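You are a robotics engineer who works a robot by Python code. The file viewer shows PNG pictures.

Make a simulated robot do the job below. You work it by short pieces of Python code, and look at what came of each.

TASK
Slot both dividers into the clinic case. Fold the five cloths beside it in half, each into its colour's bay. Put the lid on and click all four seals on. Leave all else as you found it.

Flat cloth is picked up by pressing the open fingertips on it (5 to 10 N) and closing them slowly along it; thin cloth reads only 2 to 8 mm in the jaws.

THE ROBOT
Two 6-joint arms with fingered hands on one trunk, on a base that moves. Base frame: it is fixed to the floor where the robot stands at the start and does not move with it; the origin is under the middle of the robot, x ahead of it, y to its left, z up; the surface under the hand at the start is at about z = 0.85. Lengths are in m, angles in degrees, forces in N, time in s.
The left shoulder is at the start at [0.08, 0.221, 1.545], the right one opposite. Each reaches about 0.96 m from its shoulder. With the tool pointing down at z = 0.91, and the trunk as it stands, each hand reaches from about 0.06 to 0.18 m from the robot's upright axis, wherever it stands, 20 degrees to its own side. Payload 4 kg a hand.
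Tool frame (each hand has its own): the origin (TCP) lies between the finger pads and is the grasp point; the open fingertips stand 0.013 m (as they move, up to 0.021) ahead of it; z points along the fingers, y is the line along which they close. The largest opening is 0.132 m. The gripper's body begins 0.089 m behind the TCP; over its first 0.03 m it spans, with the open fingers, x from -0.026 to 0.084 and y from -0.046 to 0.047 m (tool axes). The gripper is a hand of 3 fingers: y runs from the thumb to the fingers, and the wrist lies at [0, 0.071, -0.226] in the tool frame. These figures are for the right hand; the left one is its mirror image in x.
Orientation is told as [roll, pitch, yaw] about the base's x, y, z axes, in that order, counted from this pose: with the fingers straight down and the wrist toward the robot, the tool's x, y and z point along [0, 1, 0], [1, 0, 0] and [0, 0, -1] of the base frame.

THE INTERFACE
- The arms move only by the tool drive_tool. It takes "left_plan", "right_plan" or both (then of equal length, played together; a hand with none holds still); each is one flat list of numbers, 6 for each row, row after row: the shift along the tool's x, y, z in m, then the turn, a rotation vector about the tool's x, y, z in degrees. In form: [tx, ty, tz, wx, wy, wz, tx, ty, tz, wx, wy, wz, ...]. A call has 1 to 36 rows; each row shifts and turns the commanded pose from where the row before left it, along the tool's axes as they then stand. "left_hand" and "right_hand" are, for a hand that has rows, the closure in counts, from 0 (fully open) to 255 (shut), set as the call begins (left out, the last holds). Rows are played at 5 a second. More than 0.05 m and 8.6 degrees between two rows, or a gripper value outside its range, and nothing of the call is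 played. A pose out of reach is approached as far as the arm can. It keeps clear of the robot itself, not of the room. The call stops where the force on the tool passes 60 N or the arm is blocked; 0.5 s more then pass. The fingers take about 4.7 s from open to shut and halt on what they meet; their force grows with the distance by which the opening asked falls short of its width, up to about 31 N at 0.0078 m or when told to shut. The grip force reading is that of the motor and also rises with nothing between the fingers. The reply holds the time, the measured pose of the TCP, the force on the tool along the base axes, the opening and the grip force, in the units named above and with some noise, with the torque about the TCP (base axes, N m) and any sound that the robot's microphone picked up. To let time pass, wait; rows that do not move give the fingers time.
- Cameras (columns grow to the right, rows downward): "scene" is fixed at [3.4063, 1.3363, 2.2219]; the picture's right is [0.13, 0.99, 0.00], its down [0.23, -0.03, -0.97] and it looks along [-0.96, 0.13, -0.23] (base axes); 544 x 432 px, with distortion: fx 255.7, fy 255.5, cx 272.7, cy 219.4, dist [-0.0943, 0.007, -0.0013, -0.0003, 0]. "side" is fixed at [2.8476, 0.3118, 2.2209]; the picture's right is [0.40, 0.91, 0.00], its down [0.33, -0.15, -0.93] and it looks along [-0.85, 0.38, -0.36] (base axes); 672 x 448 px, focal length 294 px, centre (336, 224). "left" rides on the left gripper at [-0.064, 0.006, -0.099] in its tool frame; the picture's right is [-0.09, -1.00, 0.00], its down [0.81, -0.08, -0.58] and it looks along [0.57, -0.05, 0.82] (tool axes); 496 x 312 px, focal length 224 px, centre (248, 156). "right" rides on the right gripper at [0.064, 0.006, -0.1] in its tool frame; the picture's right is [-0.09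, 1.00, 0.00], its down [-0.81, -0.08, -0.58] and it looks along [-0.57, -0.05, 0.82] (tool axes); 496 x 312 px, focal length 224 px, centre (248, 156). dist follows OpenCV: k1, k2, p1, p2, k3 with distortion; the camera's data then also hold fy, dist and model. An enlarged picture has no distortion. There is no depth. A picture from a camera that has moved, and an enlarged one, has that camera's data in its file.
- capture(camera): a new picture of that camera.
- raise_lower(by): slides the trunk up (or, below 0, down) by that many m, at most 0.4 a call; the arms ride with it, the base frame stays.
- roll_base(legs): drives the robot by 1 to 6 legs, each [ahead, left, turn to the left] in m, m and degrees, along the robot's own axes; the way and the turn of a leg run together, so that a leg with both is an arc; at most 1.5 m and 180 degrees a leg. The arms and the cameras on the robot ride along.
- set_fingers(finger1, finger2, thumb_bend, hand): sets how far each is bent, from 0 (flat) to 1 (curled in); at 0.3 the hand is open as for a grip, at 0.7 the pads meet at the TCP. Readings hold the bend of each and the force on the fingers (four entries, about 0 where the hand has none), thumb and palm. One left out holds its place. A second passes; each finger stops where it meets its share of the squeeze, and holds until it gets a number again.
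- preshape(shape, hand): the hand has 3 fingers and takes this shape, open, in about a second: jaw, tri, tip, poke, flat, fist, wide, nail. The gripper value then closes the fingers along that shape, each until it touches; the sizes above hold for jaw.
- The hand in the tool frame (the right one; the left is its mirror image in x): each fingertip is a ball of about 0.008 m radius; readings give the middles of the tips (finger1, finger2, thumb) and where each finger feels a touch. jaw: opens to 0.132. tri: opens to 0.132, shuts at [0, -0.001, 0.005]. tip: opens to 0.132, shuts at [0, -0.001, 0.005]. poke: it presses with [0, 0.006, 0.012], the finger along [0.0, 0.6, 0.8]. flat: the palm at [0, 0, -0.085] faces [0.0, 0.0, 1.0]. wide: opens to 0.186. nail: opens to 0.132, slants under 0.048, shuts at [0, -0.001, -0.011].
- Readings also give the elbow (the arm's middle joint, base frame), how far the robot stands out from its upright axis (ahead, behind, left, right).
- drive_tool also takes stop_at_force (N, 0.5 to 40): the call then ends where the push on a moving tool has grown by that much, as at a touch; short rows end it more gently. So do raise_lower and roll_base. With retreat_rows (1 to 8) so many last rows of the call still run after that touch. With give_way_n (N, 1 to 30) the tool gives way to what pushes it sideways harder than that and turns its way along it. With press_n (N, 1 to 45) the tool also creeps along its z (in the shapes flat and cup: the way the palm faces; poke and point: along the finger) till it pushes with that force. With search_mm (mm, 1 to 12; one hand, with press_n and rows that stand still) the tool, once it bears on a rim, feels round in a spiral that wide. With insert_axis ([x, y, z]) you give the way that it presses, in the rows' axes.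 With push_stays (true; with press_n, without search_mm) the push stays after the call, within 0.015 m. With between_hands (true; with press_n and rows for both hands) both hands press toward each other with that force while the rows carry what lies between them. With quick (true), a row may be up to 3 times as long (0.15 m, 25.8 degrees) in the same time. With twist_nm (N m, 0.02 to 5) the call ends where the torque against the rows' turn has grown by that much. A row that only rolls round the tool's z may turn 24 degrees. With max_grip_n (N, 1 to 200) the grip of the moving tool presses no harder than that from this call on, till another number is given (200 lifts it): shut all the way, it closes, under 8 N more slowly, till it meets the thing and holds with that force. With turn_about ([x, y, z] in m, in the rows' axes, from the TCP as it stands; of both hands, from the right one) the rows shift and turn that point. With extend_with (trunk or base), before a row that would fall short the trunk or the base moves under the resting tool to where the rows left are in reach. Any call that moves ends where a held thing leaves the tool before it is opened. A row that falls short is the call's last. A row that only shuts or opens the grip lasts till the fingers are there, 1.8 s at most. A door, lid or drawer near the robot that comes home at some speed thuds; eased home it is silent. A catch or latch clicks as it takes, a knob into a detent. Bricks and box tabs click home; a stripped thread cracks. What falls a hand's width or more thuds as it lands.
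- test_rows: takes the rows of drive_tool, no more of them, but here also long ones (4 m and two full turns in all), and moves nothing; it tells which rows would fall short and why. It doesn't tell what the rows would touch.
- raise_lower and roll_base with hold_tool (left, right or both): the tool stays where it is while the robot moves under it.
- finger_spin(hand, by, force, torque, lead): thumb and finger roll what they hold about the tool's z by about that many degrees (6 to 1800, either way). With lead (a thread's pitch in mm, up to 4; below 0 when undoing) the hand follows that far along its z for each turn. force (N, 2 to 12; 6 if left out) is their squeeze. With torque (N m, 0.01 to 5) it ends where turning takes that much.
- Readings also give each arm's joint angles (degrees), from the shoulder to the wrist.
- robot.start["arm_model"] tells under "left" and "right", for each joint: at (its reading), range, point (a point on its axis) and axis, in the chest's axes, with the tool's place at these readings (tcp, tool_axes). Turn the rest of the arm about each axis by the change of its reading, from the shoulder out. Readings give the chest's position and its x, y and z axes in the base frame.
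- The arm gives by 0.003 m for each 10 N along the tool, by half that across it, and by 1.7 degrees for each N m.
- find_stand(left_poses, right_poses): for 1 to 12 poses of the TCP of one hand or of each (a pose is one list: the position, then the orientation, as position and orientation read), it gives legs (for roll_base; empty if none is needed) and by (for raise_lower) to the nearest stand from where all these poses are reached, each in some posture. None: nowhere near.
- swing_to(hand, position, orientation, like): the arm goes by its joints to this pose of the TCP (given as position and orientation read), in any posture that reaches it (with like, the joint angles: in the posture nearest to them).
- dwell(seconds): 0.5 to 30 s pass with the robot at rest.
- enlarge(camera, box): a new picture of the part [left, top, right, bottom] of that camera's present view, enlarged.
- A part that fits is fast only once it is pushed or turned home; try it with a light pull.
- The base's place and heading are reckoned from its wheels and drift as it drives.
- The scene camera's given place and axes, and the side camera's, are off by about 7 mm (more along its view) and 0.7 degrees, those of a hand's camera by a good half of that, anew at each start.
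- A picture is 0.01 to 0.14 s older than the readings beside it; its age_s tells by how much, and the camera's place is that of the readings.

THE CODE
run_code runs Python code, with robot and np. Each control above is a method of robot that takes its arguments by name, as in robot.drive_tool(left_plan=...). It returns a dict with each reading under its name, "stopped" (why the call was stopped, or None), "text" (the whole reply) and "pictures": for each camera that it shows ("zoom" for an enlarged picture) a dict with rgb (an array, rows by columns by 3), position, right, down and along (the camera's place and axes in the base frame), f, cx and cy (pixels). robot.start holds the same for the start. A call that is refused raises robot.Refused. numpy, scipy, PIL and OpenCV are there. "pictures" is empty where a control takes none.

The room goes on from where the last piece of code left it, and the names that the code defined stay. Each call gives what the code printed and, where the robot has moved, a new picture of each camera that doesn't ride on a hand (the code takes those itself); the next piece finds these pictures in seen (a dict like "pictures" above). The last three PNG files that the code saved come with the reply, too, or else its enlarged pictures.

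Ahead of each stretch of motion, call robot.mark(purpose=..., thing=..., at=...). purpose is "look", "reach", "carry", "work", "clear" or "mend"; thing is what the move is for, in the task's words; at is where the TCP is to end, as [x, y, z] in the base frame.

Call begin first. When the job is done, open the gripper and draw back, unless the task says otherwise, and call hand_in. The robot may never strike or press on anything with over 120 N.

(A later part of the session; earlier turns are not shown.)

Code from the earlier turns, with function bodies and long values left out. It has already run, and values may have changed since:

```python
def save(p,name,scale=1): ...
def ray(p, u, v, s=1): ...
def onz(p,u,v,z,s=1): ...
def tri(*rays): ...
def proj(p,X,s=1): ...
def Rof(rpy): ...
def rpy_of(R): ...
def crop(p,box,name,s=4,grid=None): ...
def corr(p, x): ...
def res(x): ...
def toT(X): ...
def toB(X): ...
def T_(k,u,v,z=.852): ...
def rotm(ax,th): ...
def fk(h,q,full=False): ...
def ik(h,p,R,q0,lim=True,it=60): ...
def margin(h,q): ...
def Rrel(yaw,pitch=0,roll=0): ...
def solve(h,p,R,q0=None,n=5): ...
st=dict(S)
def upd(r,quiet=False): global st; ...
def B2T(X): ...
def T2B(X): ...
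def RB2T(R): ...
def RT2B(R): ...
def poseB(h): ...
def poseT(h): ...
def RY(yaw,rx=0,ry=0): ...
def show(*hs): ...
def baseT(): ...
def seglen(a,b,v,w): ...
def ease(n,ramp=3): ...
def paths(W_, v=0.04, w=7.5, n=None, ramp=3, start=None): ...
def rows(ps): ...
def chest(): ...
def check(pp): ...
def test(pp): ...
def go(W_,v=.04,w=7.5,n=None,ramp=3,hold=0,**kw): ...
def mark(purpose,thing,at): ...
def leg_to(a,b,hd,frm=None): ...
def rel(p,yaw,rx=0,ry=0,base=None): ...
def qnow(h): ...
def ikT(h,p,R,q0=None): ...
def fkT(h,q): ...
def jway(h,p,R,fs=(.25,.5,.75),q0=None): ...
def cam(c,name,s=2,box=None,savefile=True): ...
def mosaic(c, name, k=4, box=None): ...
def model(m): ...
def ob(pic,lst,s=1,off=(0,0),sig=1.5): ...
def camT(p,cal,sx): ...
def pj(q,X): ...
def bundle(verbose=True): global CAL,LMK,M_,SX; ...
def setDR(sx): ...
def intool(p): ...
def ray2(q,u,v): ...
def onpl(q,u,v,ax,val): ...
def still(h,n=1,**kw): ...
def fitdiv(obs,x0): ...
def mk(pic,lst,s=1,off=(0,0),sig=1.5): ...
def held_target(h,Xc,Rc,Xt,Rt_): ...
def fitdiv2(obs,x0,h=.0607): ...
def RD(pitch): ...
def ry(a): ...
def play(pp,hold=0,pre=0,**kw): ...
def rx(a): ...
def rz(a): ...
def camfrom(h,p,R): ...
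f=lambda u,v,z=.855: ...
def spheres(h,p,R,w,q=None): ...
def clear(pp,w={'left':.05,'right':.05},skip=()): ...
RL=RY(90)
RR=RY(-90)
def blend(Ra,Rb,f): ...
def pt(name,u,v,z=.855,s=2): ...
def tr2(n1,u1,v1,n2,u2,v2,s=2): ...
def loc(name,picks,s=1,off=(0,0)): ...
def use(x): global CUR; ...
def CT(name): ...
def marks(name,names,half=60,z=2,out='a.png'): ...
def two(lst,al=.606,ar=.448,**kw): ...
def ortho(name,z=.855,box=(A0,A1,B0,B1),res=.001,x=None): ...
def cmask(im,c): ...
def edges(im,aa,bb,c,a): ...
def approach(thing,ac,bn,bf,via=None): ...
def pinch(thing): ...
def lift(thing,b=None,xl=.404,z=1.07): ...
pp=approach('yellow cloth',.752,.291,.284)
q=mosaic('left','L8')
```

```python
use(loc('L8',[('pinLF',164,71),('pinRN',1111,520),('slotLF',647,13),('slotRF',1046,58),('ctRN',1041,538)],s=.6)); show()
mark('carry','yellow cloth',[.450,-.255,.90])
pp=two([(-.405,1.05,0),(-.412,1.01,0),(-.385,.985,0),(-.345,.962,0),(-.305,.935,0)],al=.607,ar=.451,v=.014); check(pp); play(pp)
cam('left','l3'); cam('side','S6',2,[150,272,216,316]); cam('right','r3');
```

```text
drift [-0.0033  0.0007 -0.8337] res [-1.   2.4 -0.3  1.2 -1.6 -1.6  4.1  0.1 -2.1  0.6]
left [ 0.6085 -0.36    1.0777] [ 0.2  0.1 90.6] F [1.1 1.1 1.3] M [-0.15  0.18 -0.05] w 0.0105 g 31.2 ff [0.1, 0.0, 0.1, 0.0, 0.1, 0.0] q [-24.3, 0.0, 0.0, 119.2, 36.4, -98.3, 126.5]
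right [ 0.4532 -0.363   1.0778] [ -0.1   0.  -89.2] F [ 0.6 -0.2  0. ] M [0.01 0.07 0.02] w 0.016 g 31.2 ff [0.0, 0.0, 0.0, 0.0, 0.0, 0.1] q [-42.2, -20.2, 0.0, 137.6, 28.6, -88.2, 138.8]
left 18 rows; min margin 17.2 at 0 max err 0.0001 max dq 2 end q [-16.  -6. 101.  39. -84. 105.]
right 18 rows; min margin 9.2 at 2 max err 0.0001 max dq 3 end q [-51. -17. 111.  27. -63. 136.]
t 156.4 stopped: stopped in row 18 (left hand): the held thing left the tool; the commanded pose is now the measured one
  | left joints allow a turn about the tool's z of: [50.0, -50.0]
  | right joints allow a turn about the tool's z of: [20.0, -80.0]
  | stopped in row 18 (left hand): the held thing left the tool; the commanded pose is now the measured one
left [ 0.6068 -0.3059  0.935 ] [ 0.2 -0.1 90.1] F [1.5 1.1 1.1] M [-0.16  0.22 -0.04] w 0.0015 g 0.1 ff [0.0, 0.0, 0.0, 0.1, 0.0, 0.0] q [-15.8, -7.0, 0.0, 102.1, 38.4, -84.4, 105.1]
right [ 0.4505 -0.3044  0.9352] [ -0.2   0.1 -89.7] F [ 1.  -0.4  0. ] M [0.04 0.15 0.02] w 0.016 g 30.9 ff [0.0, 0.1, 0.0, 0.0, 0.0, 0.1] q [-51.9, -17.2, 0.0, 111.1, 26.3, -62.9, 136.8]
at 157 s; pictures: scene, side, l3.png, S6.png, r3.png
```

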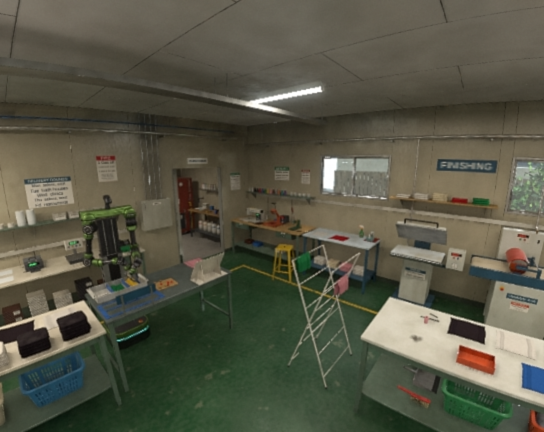

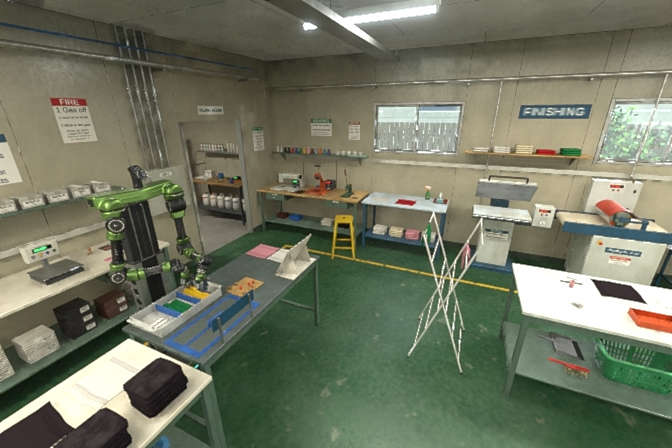

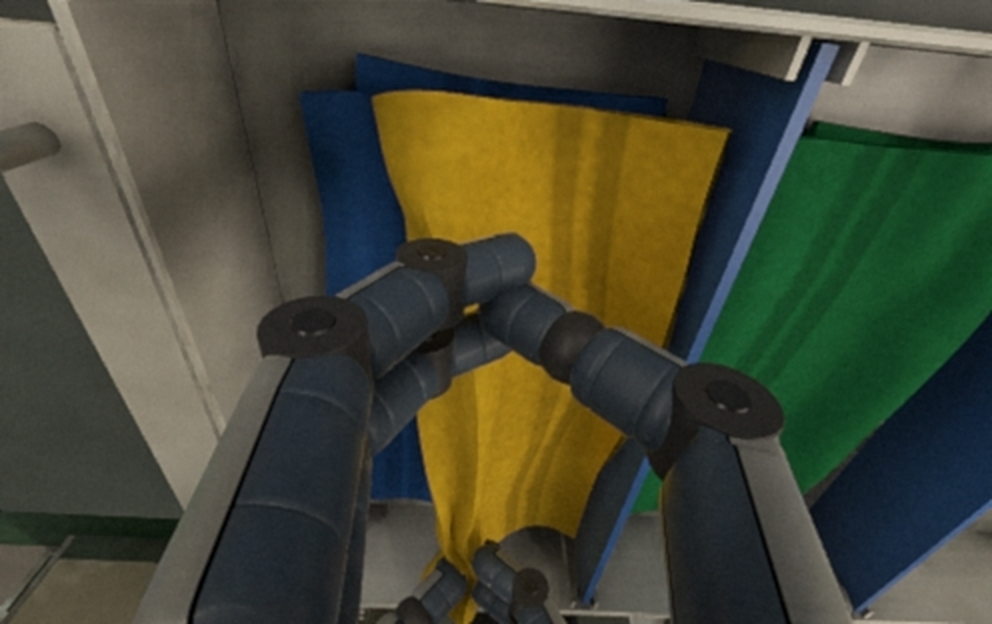

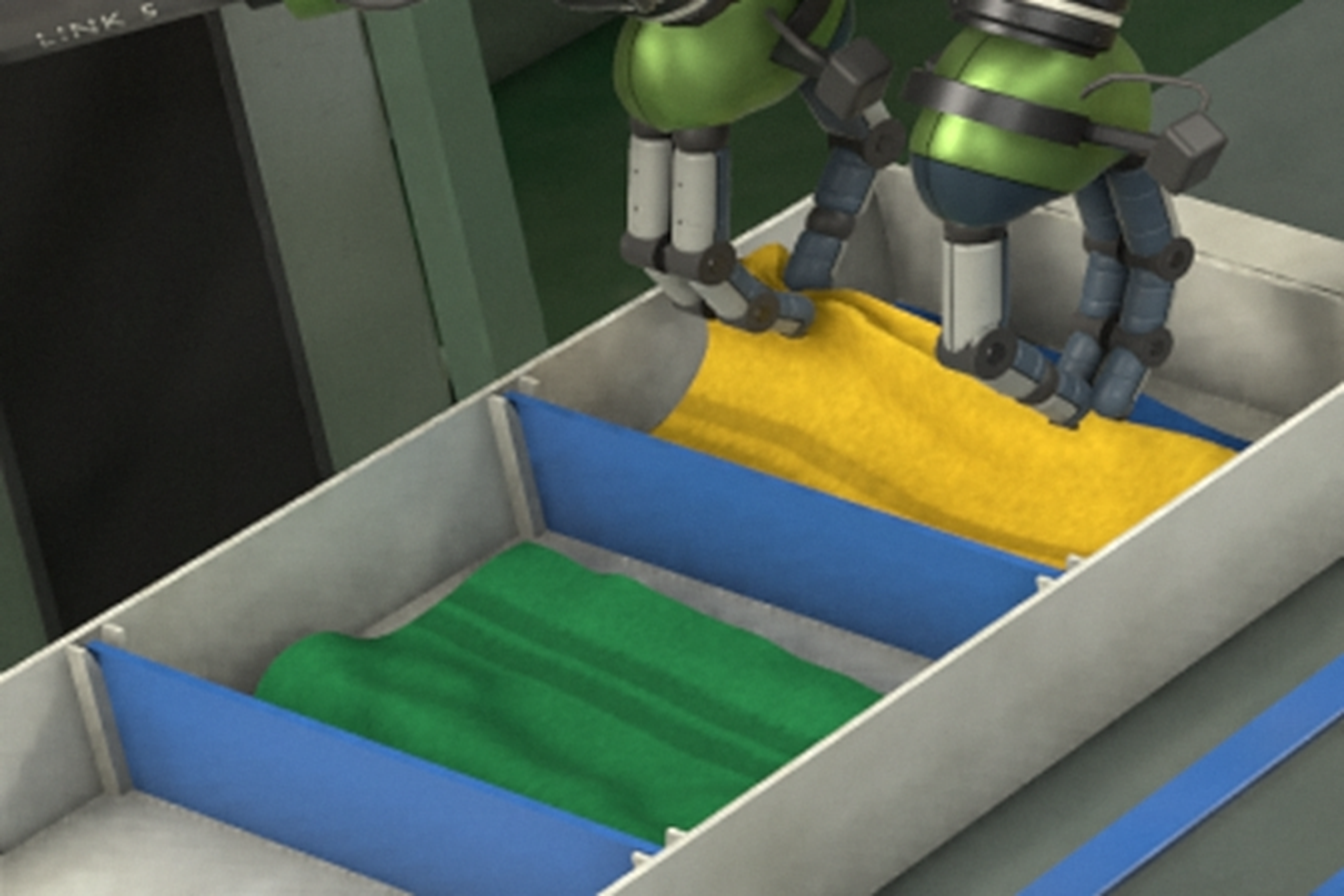

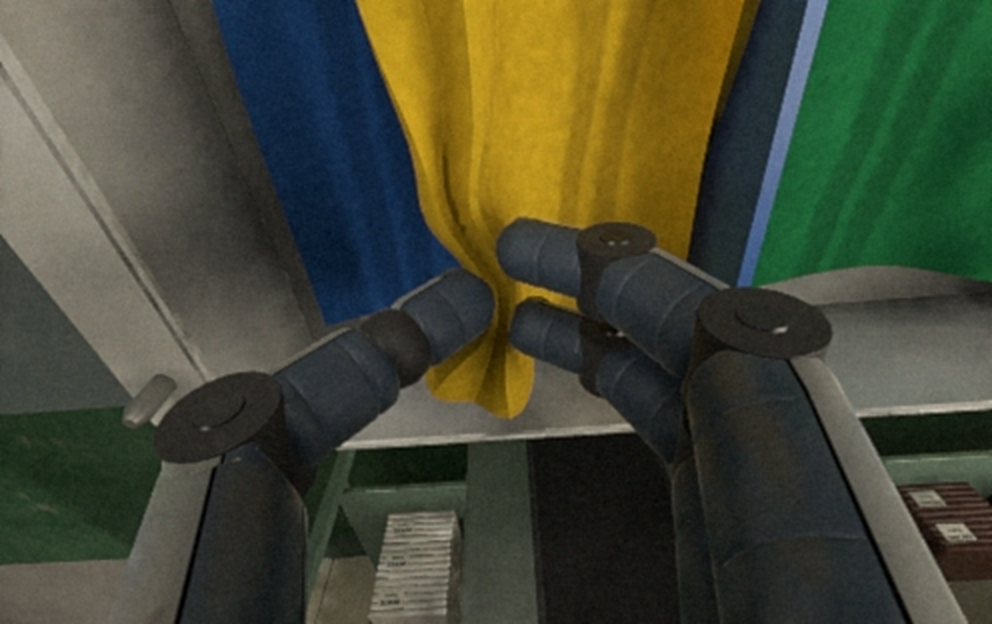

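```python
q=mosaic('left','L9',box=(124,0,434,312)); save(q,'a.png',.9); q=mosaic('right','R9',box=(124,0,434,234)); save(q,'b.png',.8)
print('top far corner',pt('l3',730,130,.875),'fold far',pt('l3',373,97,.872),'near corner',pt('l3',575,537,.87))
```

```text
top far corner [ 0.6452 -0.3801] fold far [ 0.6441 -0.2589] near corner [ 0.3752 -0.3797]
at 157 s; pictures: a.png, b.png
```

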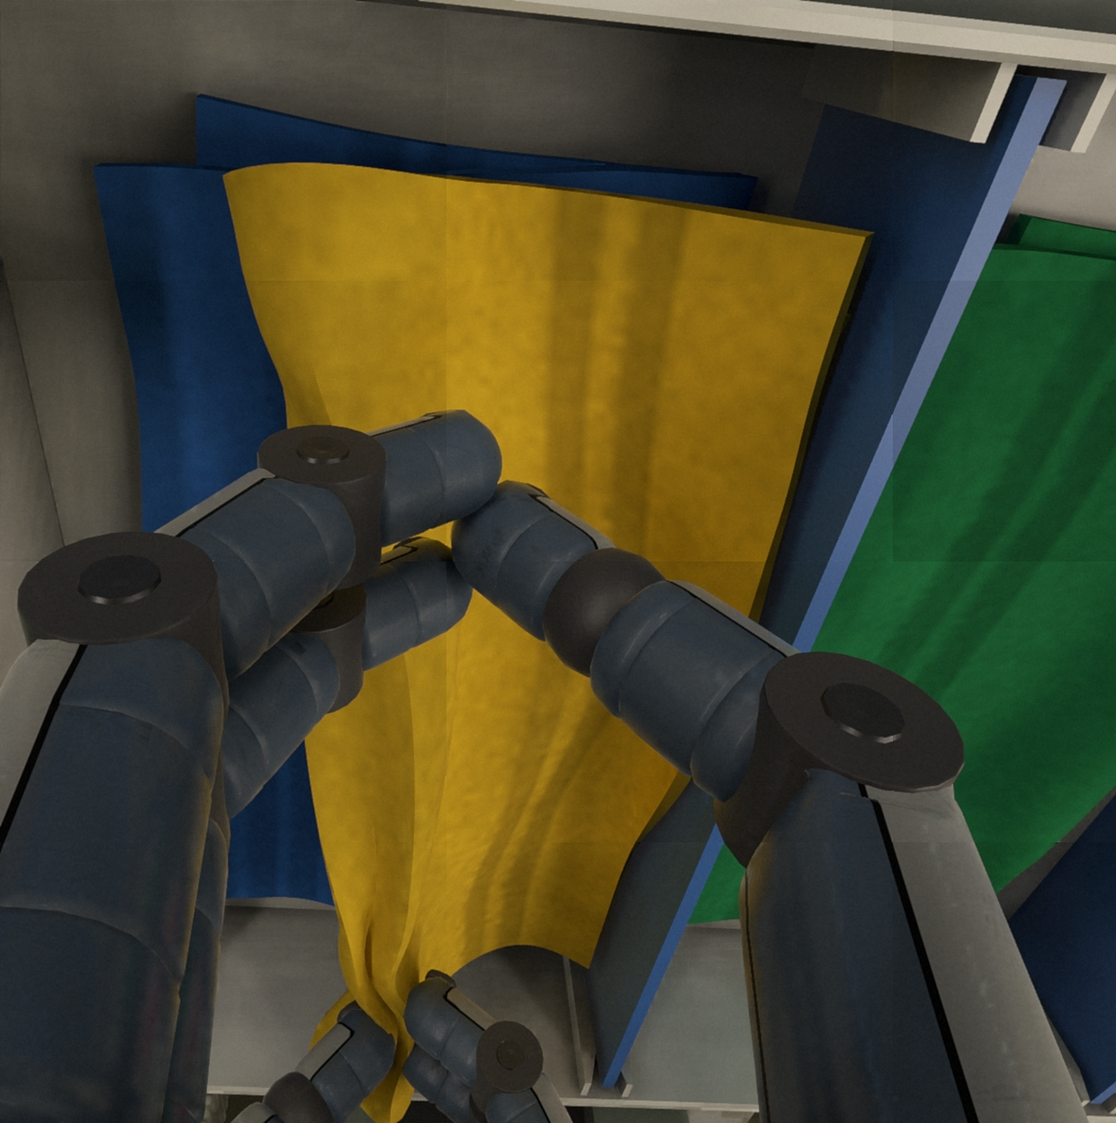

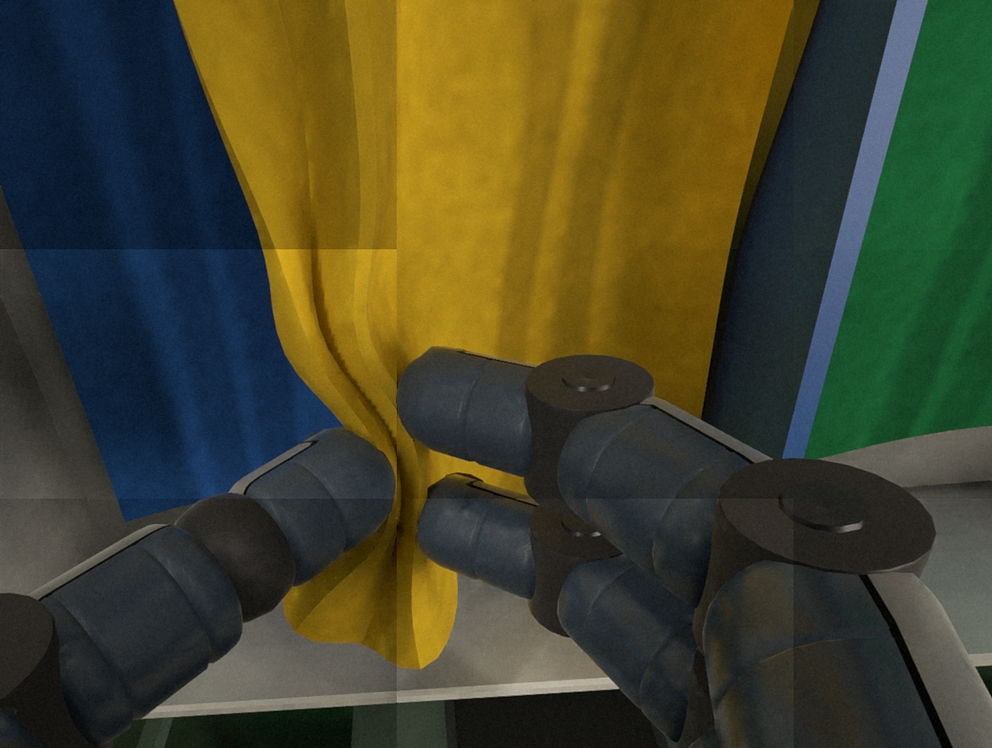

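```python
mark('carry','yellow cloth',[.449,-.256,.897])
pp=paths({'right':[([.450,-.278,.912],RR),([.449,-.256,.897],RR)],'left':[([.607,-.285,.95],RL),([.607,-.265,.975],RL)]},v=.011); check(pp); play(pp,left_hand=208)
cam('left','l3'); cam('side','S6',2,[156,270,222,314]); cam('right','r3');
```

```text
right 8 rows; min margin 32.2 at 7 max err 0.0002 max dq 2 end q [-57. -10.  99.  25. -56. 140.]
left 8 rows; min margin 21.2 at 7 max err 0.0002 max dq 2 end q [ -9.  -7. 109.  40. -94. 104.]
t 159.0 stopped: None
  | left joints allow a turn about the tool's z of: [30.0, -60.0]
  | right joints allow a turn about the tool's z of: [20.0, -100.0]
right [ 0.449  -0.2559  0.8967] [ -0.2   0.  -89.7] F [ 0.5 -0.8 -0.1] M [0.07 0.08 0.01] w 0.016 g 31.6 ff [0.0, 0.1, 0.0, 0.0, 0.0, 0.1] q [-57.6, -10.7, 0.0, 99.2, 24.5, -55.6, 140.1]
left [ 0.6069 -0.2644  0.9745] [ 0.2 -0.1 90.1] F [1.3 1.1 0.9] M [-0.17  0.2  -0.05] w 0.0232 g 0.1 ff [0.1, 0.0, 0.0, 0.0, 0.0, 0.1] q [-8.9, -8.0, 0.0, 109.7, 39.5, -93.8, 103.9]
at 159 s; pictures: scene, side, l3.png, S6.png, r3.png
```

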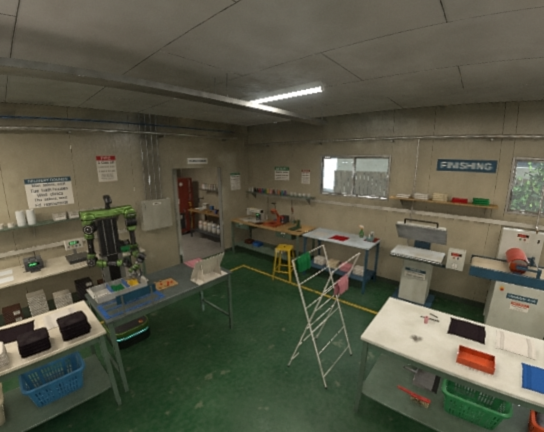

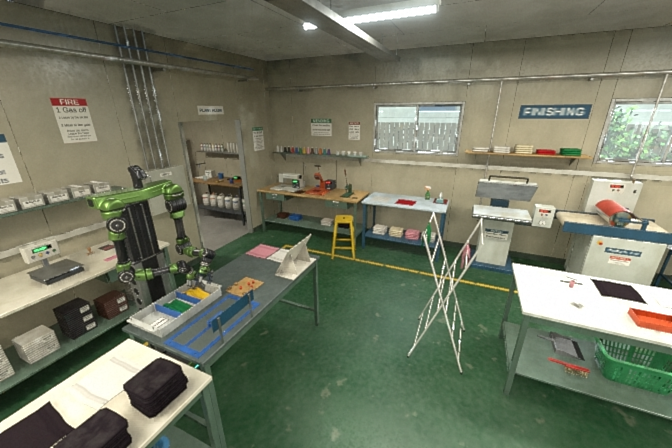

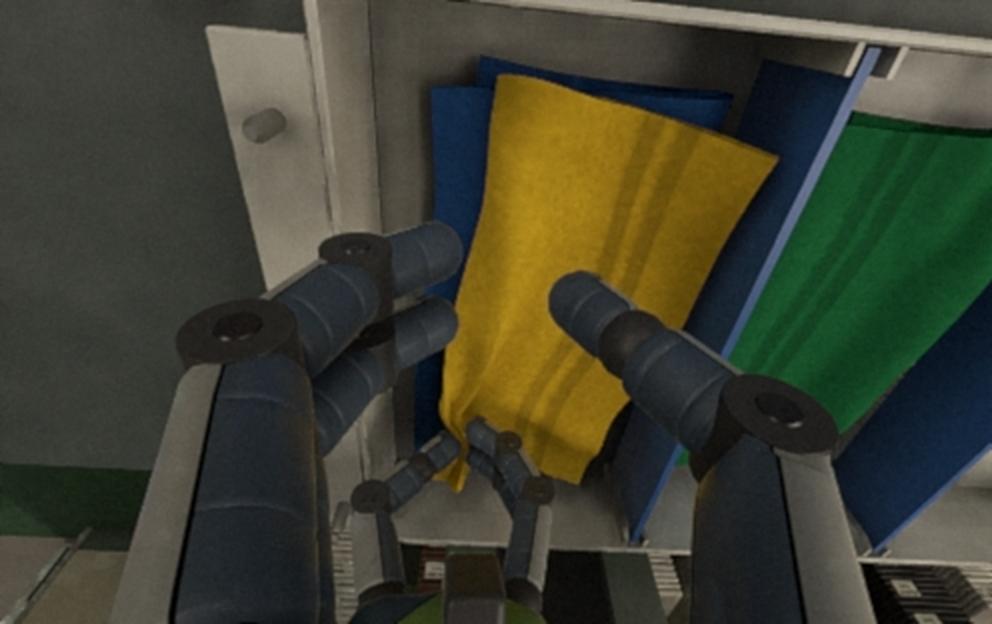

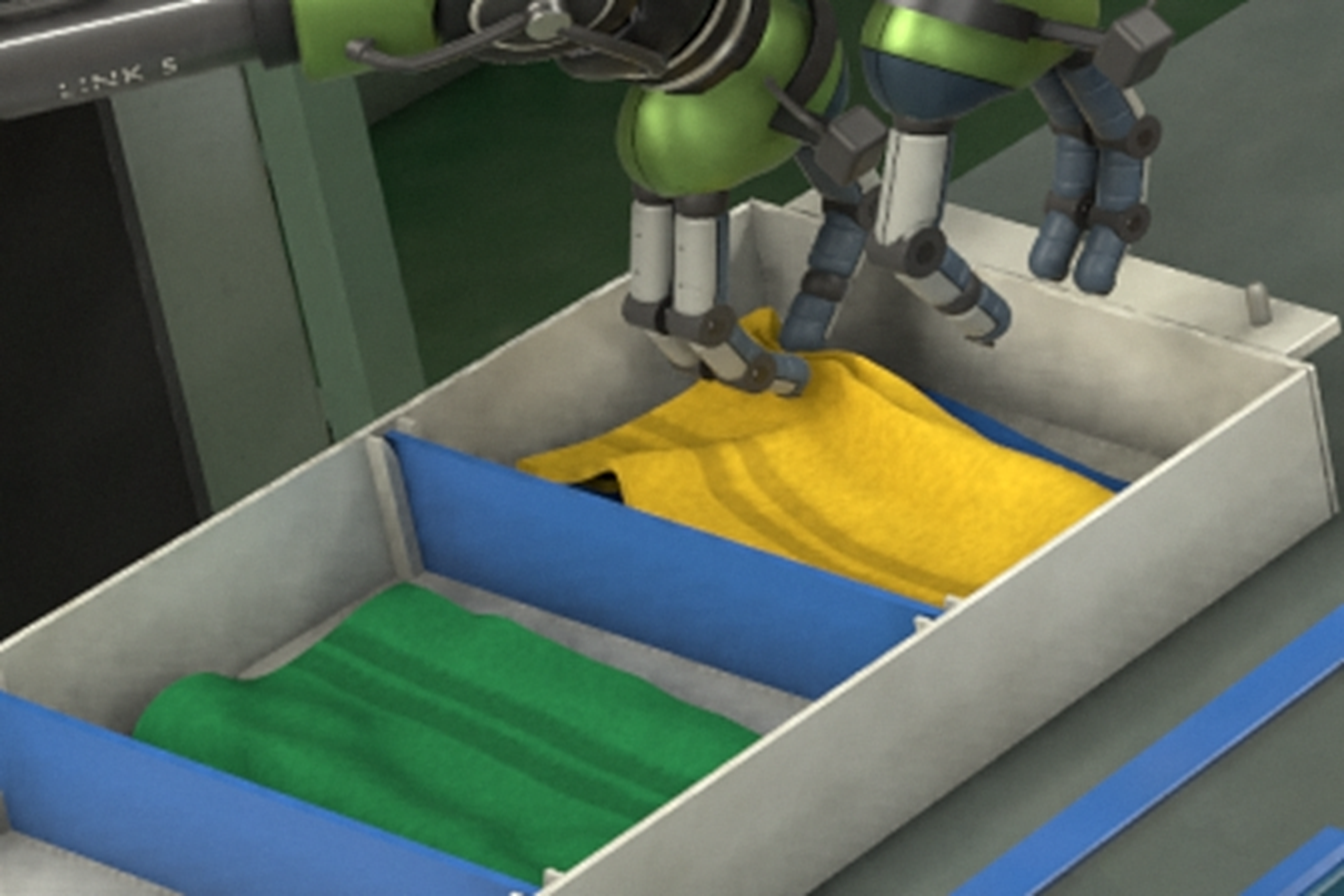

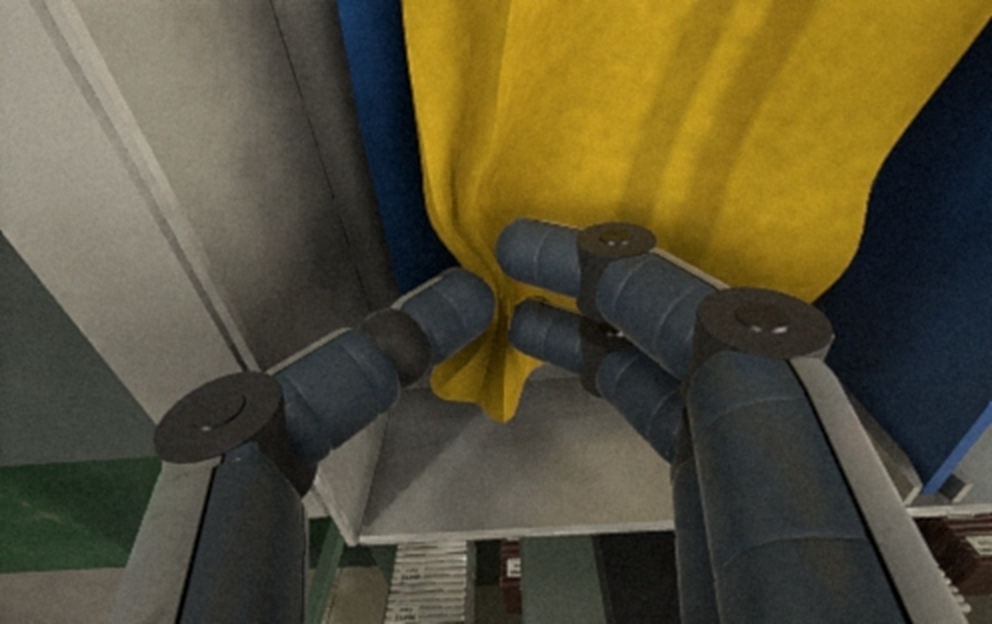

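```python
mark('clear','yellow cloth',[.449,-.262,.975])
pp=paths({'right':[([.448,-.259,.897],RR)]},n=3,ramp=1); play(pp,hold=1,right_hand=205)
pp=paths({'right':[([.448,-.259,.92],RR),([.449,-.264,.975],RR)]},v=.02); play(pp)
cam('left','l3'); cam('side','S6',2,[156,270,222,314]); cam('right','r3');
```

```text
t 160.6 stopped: None
  | right joints allow a turn about the tool's z of: [20.0, -100.0]
right [ 0.448  -0.2592  0.8971] [  0.2  -0.2 -90.3] F [ 0.   0.  -0.1] M [-0.    0.01  0.  ] w 0.0245 g 0.1 ff [0.1, 0.0, 0.0, 0.1, 0.1, 0.1] q [-57.9, -11.3, 0.0, 99.8, 23.5, -55.2, 141.0]
t 162.3 stopped: None
  | right joints allow a turn about the tool's z of: [20.0, -80.0]
right [ 0.4492 -0.264   0.9747] [  0.    0.3 -90.2] F [ 0.7 -0.5 -0.8] M [0.08 0.12 0.02] w 0.0245 g 0.1 ff [0.0, 0.0, 0.0, 0.0, 0.1, 0.0] q [-56.9, -12.3, 0.0, 113.6, 21.9, -67.1, 145.4]
at 162 s; pictures: scene, side, l3.png, S6.png, r3.png
```

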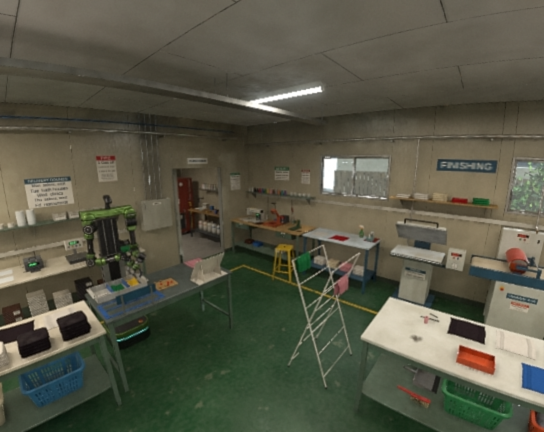

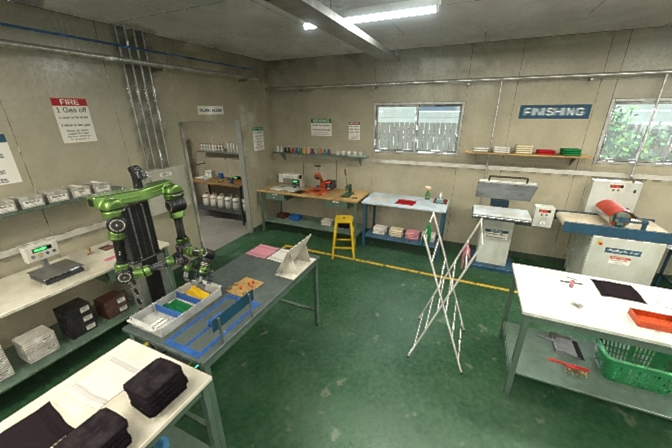

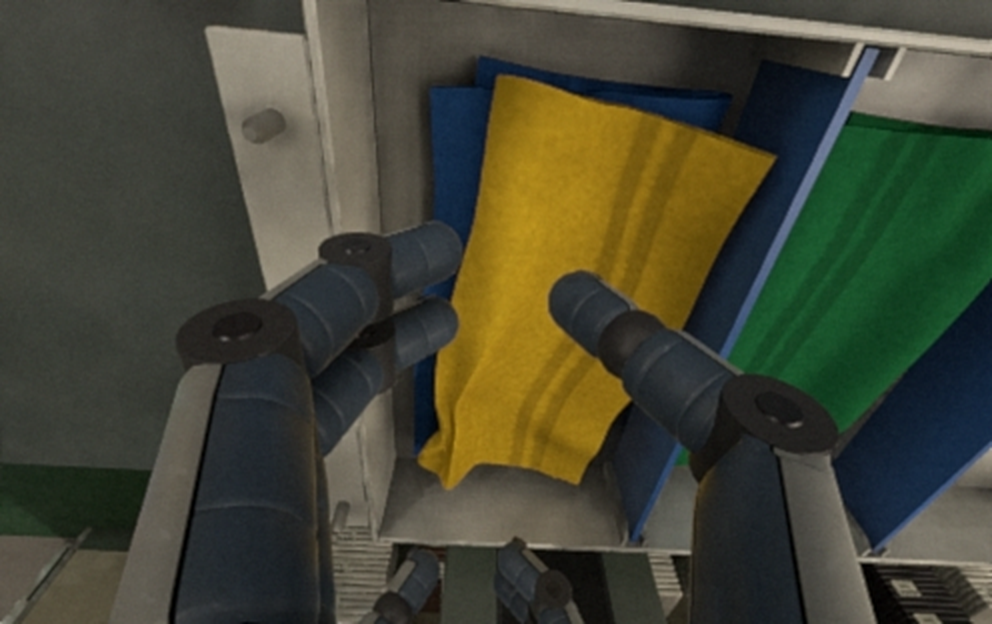

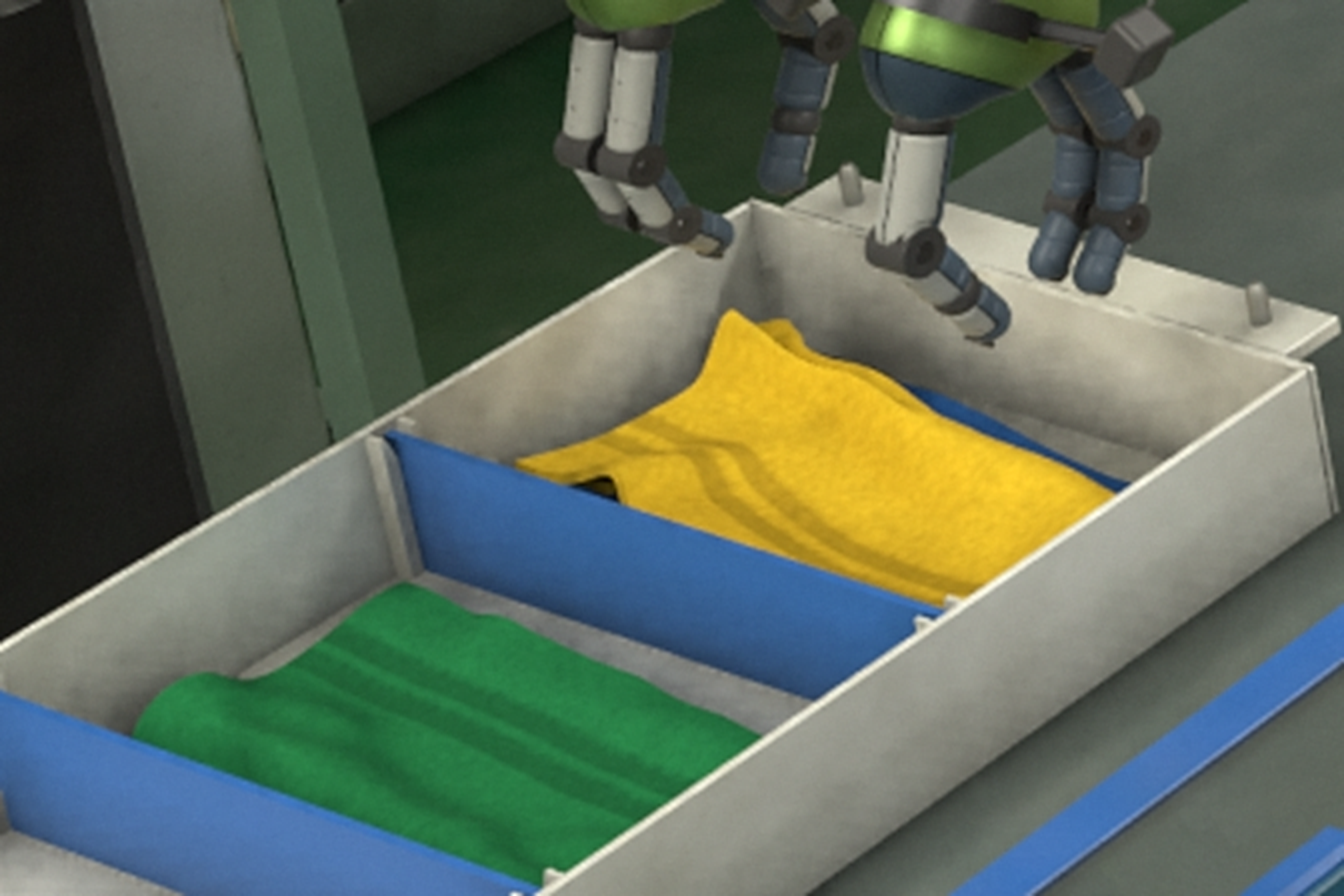

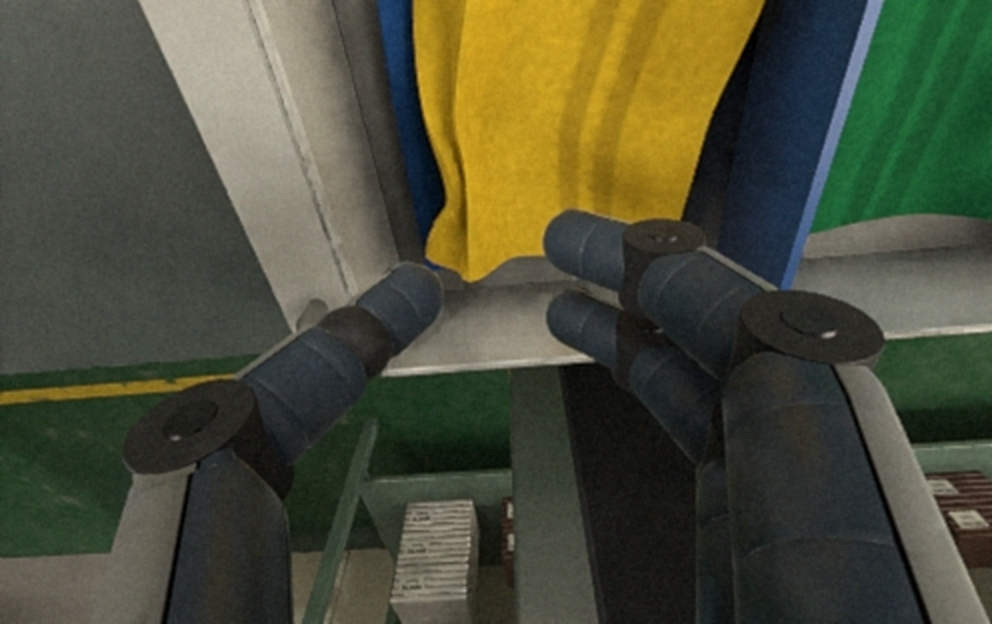

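```python
def rr_(n,u,v,s=2): return ray2(CT(n),(u+.5)/s-.5,(v+.5)/s-.5)
print('peak',tri(rr_('S6',733,310),rr_('l3',447,489),rr_('r3',473,282)))
print('peak2',tri(rr_('S6',783,321),rr_('l3',420,460),rr_('r3',427,255)))
print('near corner',tri(rr_('S6',518,461),rr_('l3',578,484)))
print('ripple',tri(rr_('S6',610,474),rr_('l3',613,422),rr_('r3',715,115)))
cam('scene','C6',2,[112,268,148,297]); q=mosaic('right','R9',k=6,box=(165,0,413,156)); save(q,'b.png',.8)
```

```text
peak (array([ 0.4133, -0.2492,  0.903 ]), [0.0014, 0.0007, 0.0021])
peak2 (array([ 0.4181, -0.2294,  0.8867]), [0.0013, 0.001, 0.0004])
near corner (array([ 0.3991, -0.3401,  0.8844]), [0.0001, 0.0001])
ripple (array([ 0.4689, -0.3469,  0.8963]), [0.0072, 0.0061, 0.0013])
at 162 s; pictures: C6.png, b.png
```

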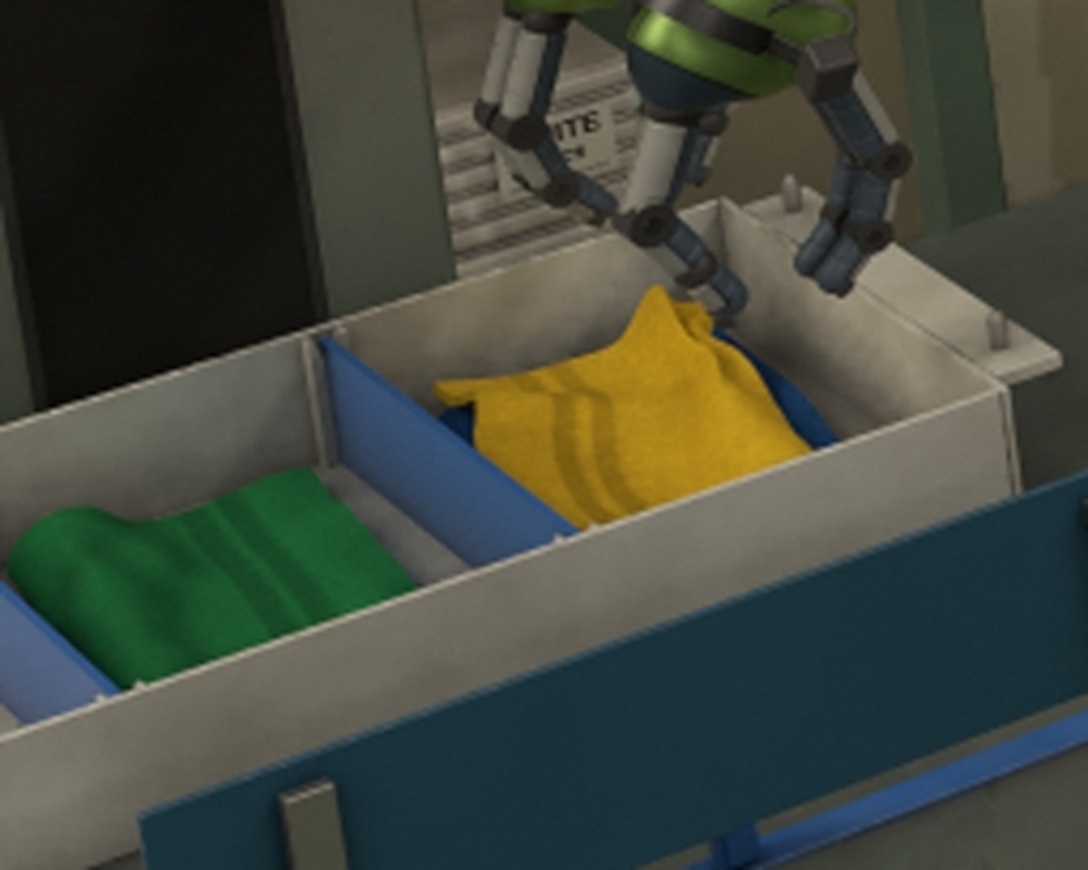

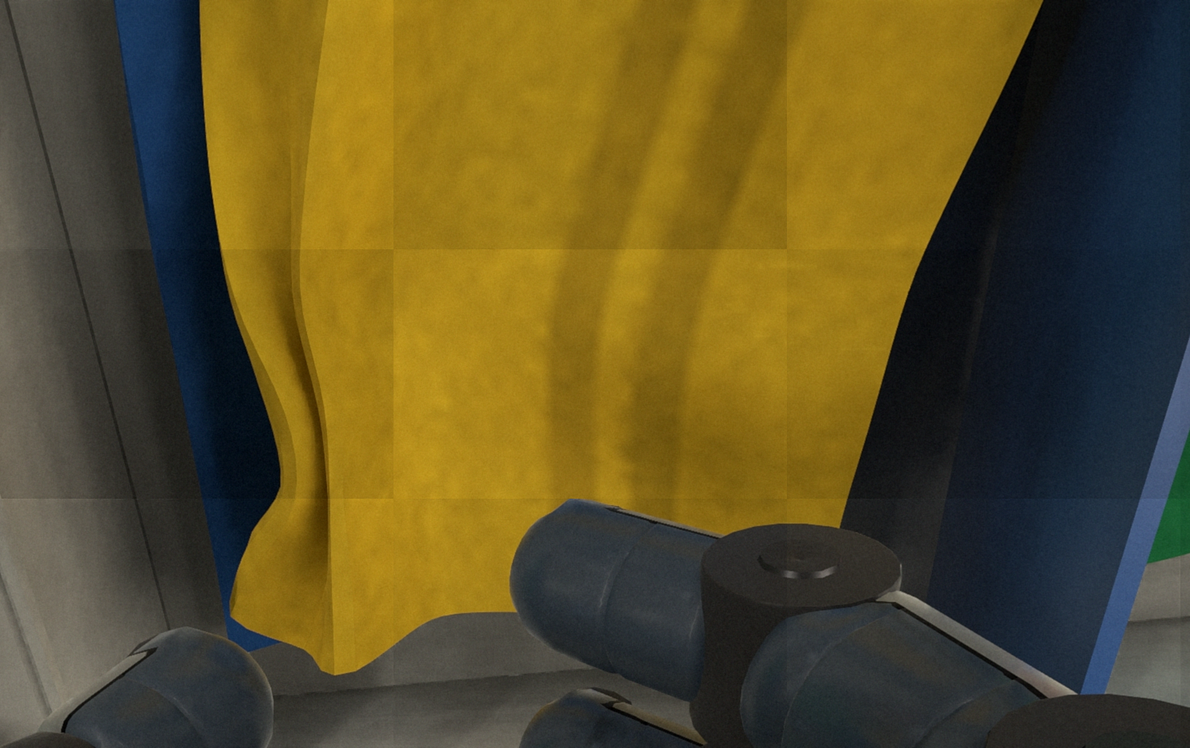

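```python
mark('work','yellow cloth (pat the fold flat)',[.424,-.251,.889])
pp=paths({'right':[([.425,-.268,.925],RR)]},v=.016); play(pp,right_hand=252)
pp=paths({'right':[([.424,-.257,.905],RR),([.424,-.251,.887],RR)]},v=.005,ramp=1); play(pp,stop_at_force=4)
cam('side','S6',2,[156,270,222,314])
mark('clear','yellow cloth',[.449,-.264,.975])
pp=paths({'right':[([.424,-.251,.925],RR),([.449,-.264,.975],RR)]},v=.02); play(pp,right_hand=252)
cam('side','S7b',2,[156,270,222,314]); cam('left','l3');
```

```text
t 164.2 stopped: None
  | right joints allow a turn about the tool's z of: [10.0, -90.0]
right [ 0.4245 -0.2681  0.925 ] [  0.2  -0.2 -89.8] F [ 0.6 -0.  -0.1] M [0.01 0.1  0.02] w 0.0 g 2.8 ff [0.0, 0.1, 0.0, 0.0, 0.1, 0.1] q [-60.8, -14.6, 0.0, 107.3, 21.0, -58.2, 145.6]
t 166.5 stopped: None
  | right joints allow a turn about the tool's z of: [10.0, -110.0]
right [ 0.4238 -0.2512  0.8876] [ -0.2   0.2 -89.8] F [ 0.7 -0.5  0.4] M [0.06 0.1  0.03] w 0.0 g 30.1 ff [0.0, 0.1, 0.0, 0.0, 0.1, 0.1] q [-62.1, -11.8, 0.0, 98.6, 22.3, -52.1, 144.3]
t 168.6 stopped: None
  | right joints allow a turn about the tool's z of: [20.0, -80.0]
right [ 0.4494 -0.2638  0.9751] [  0.1  -0.1 -90.2] F [-0.1 -0.4 -0.7] M [ 0.08 -0.02 -0.01] w 0.0 g 28.5 ff [0.0, 0.1, 0.0, 0.0, 0.0, 0.1] q [-57.1, -12.1, 0.0, 113.5, 21.4, -67.5, 145.8]
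at 169 s; pictures: scene, side, S6.png, S7b.png, l3.png
```

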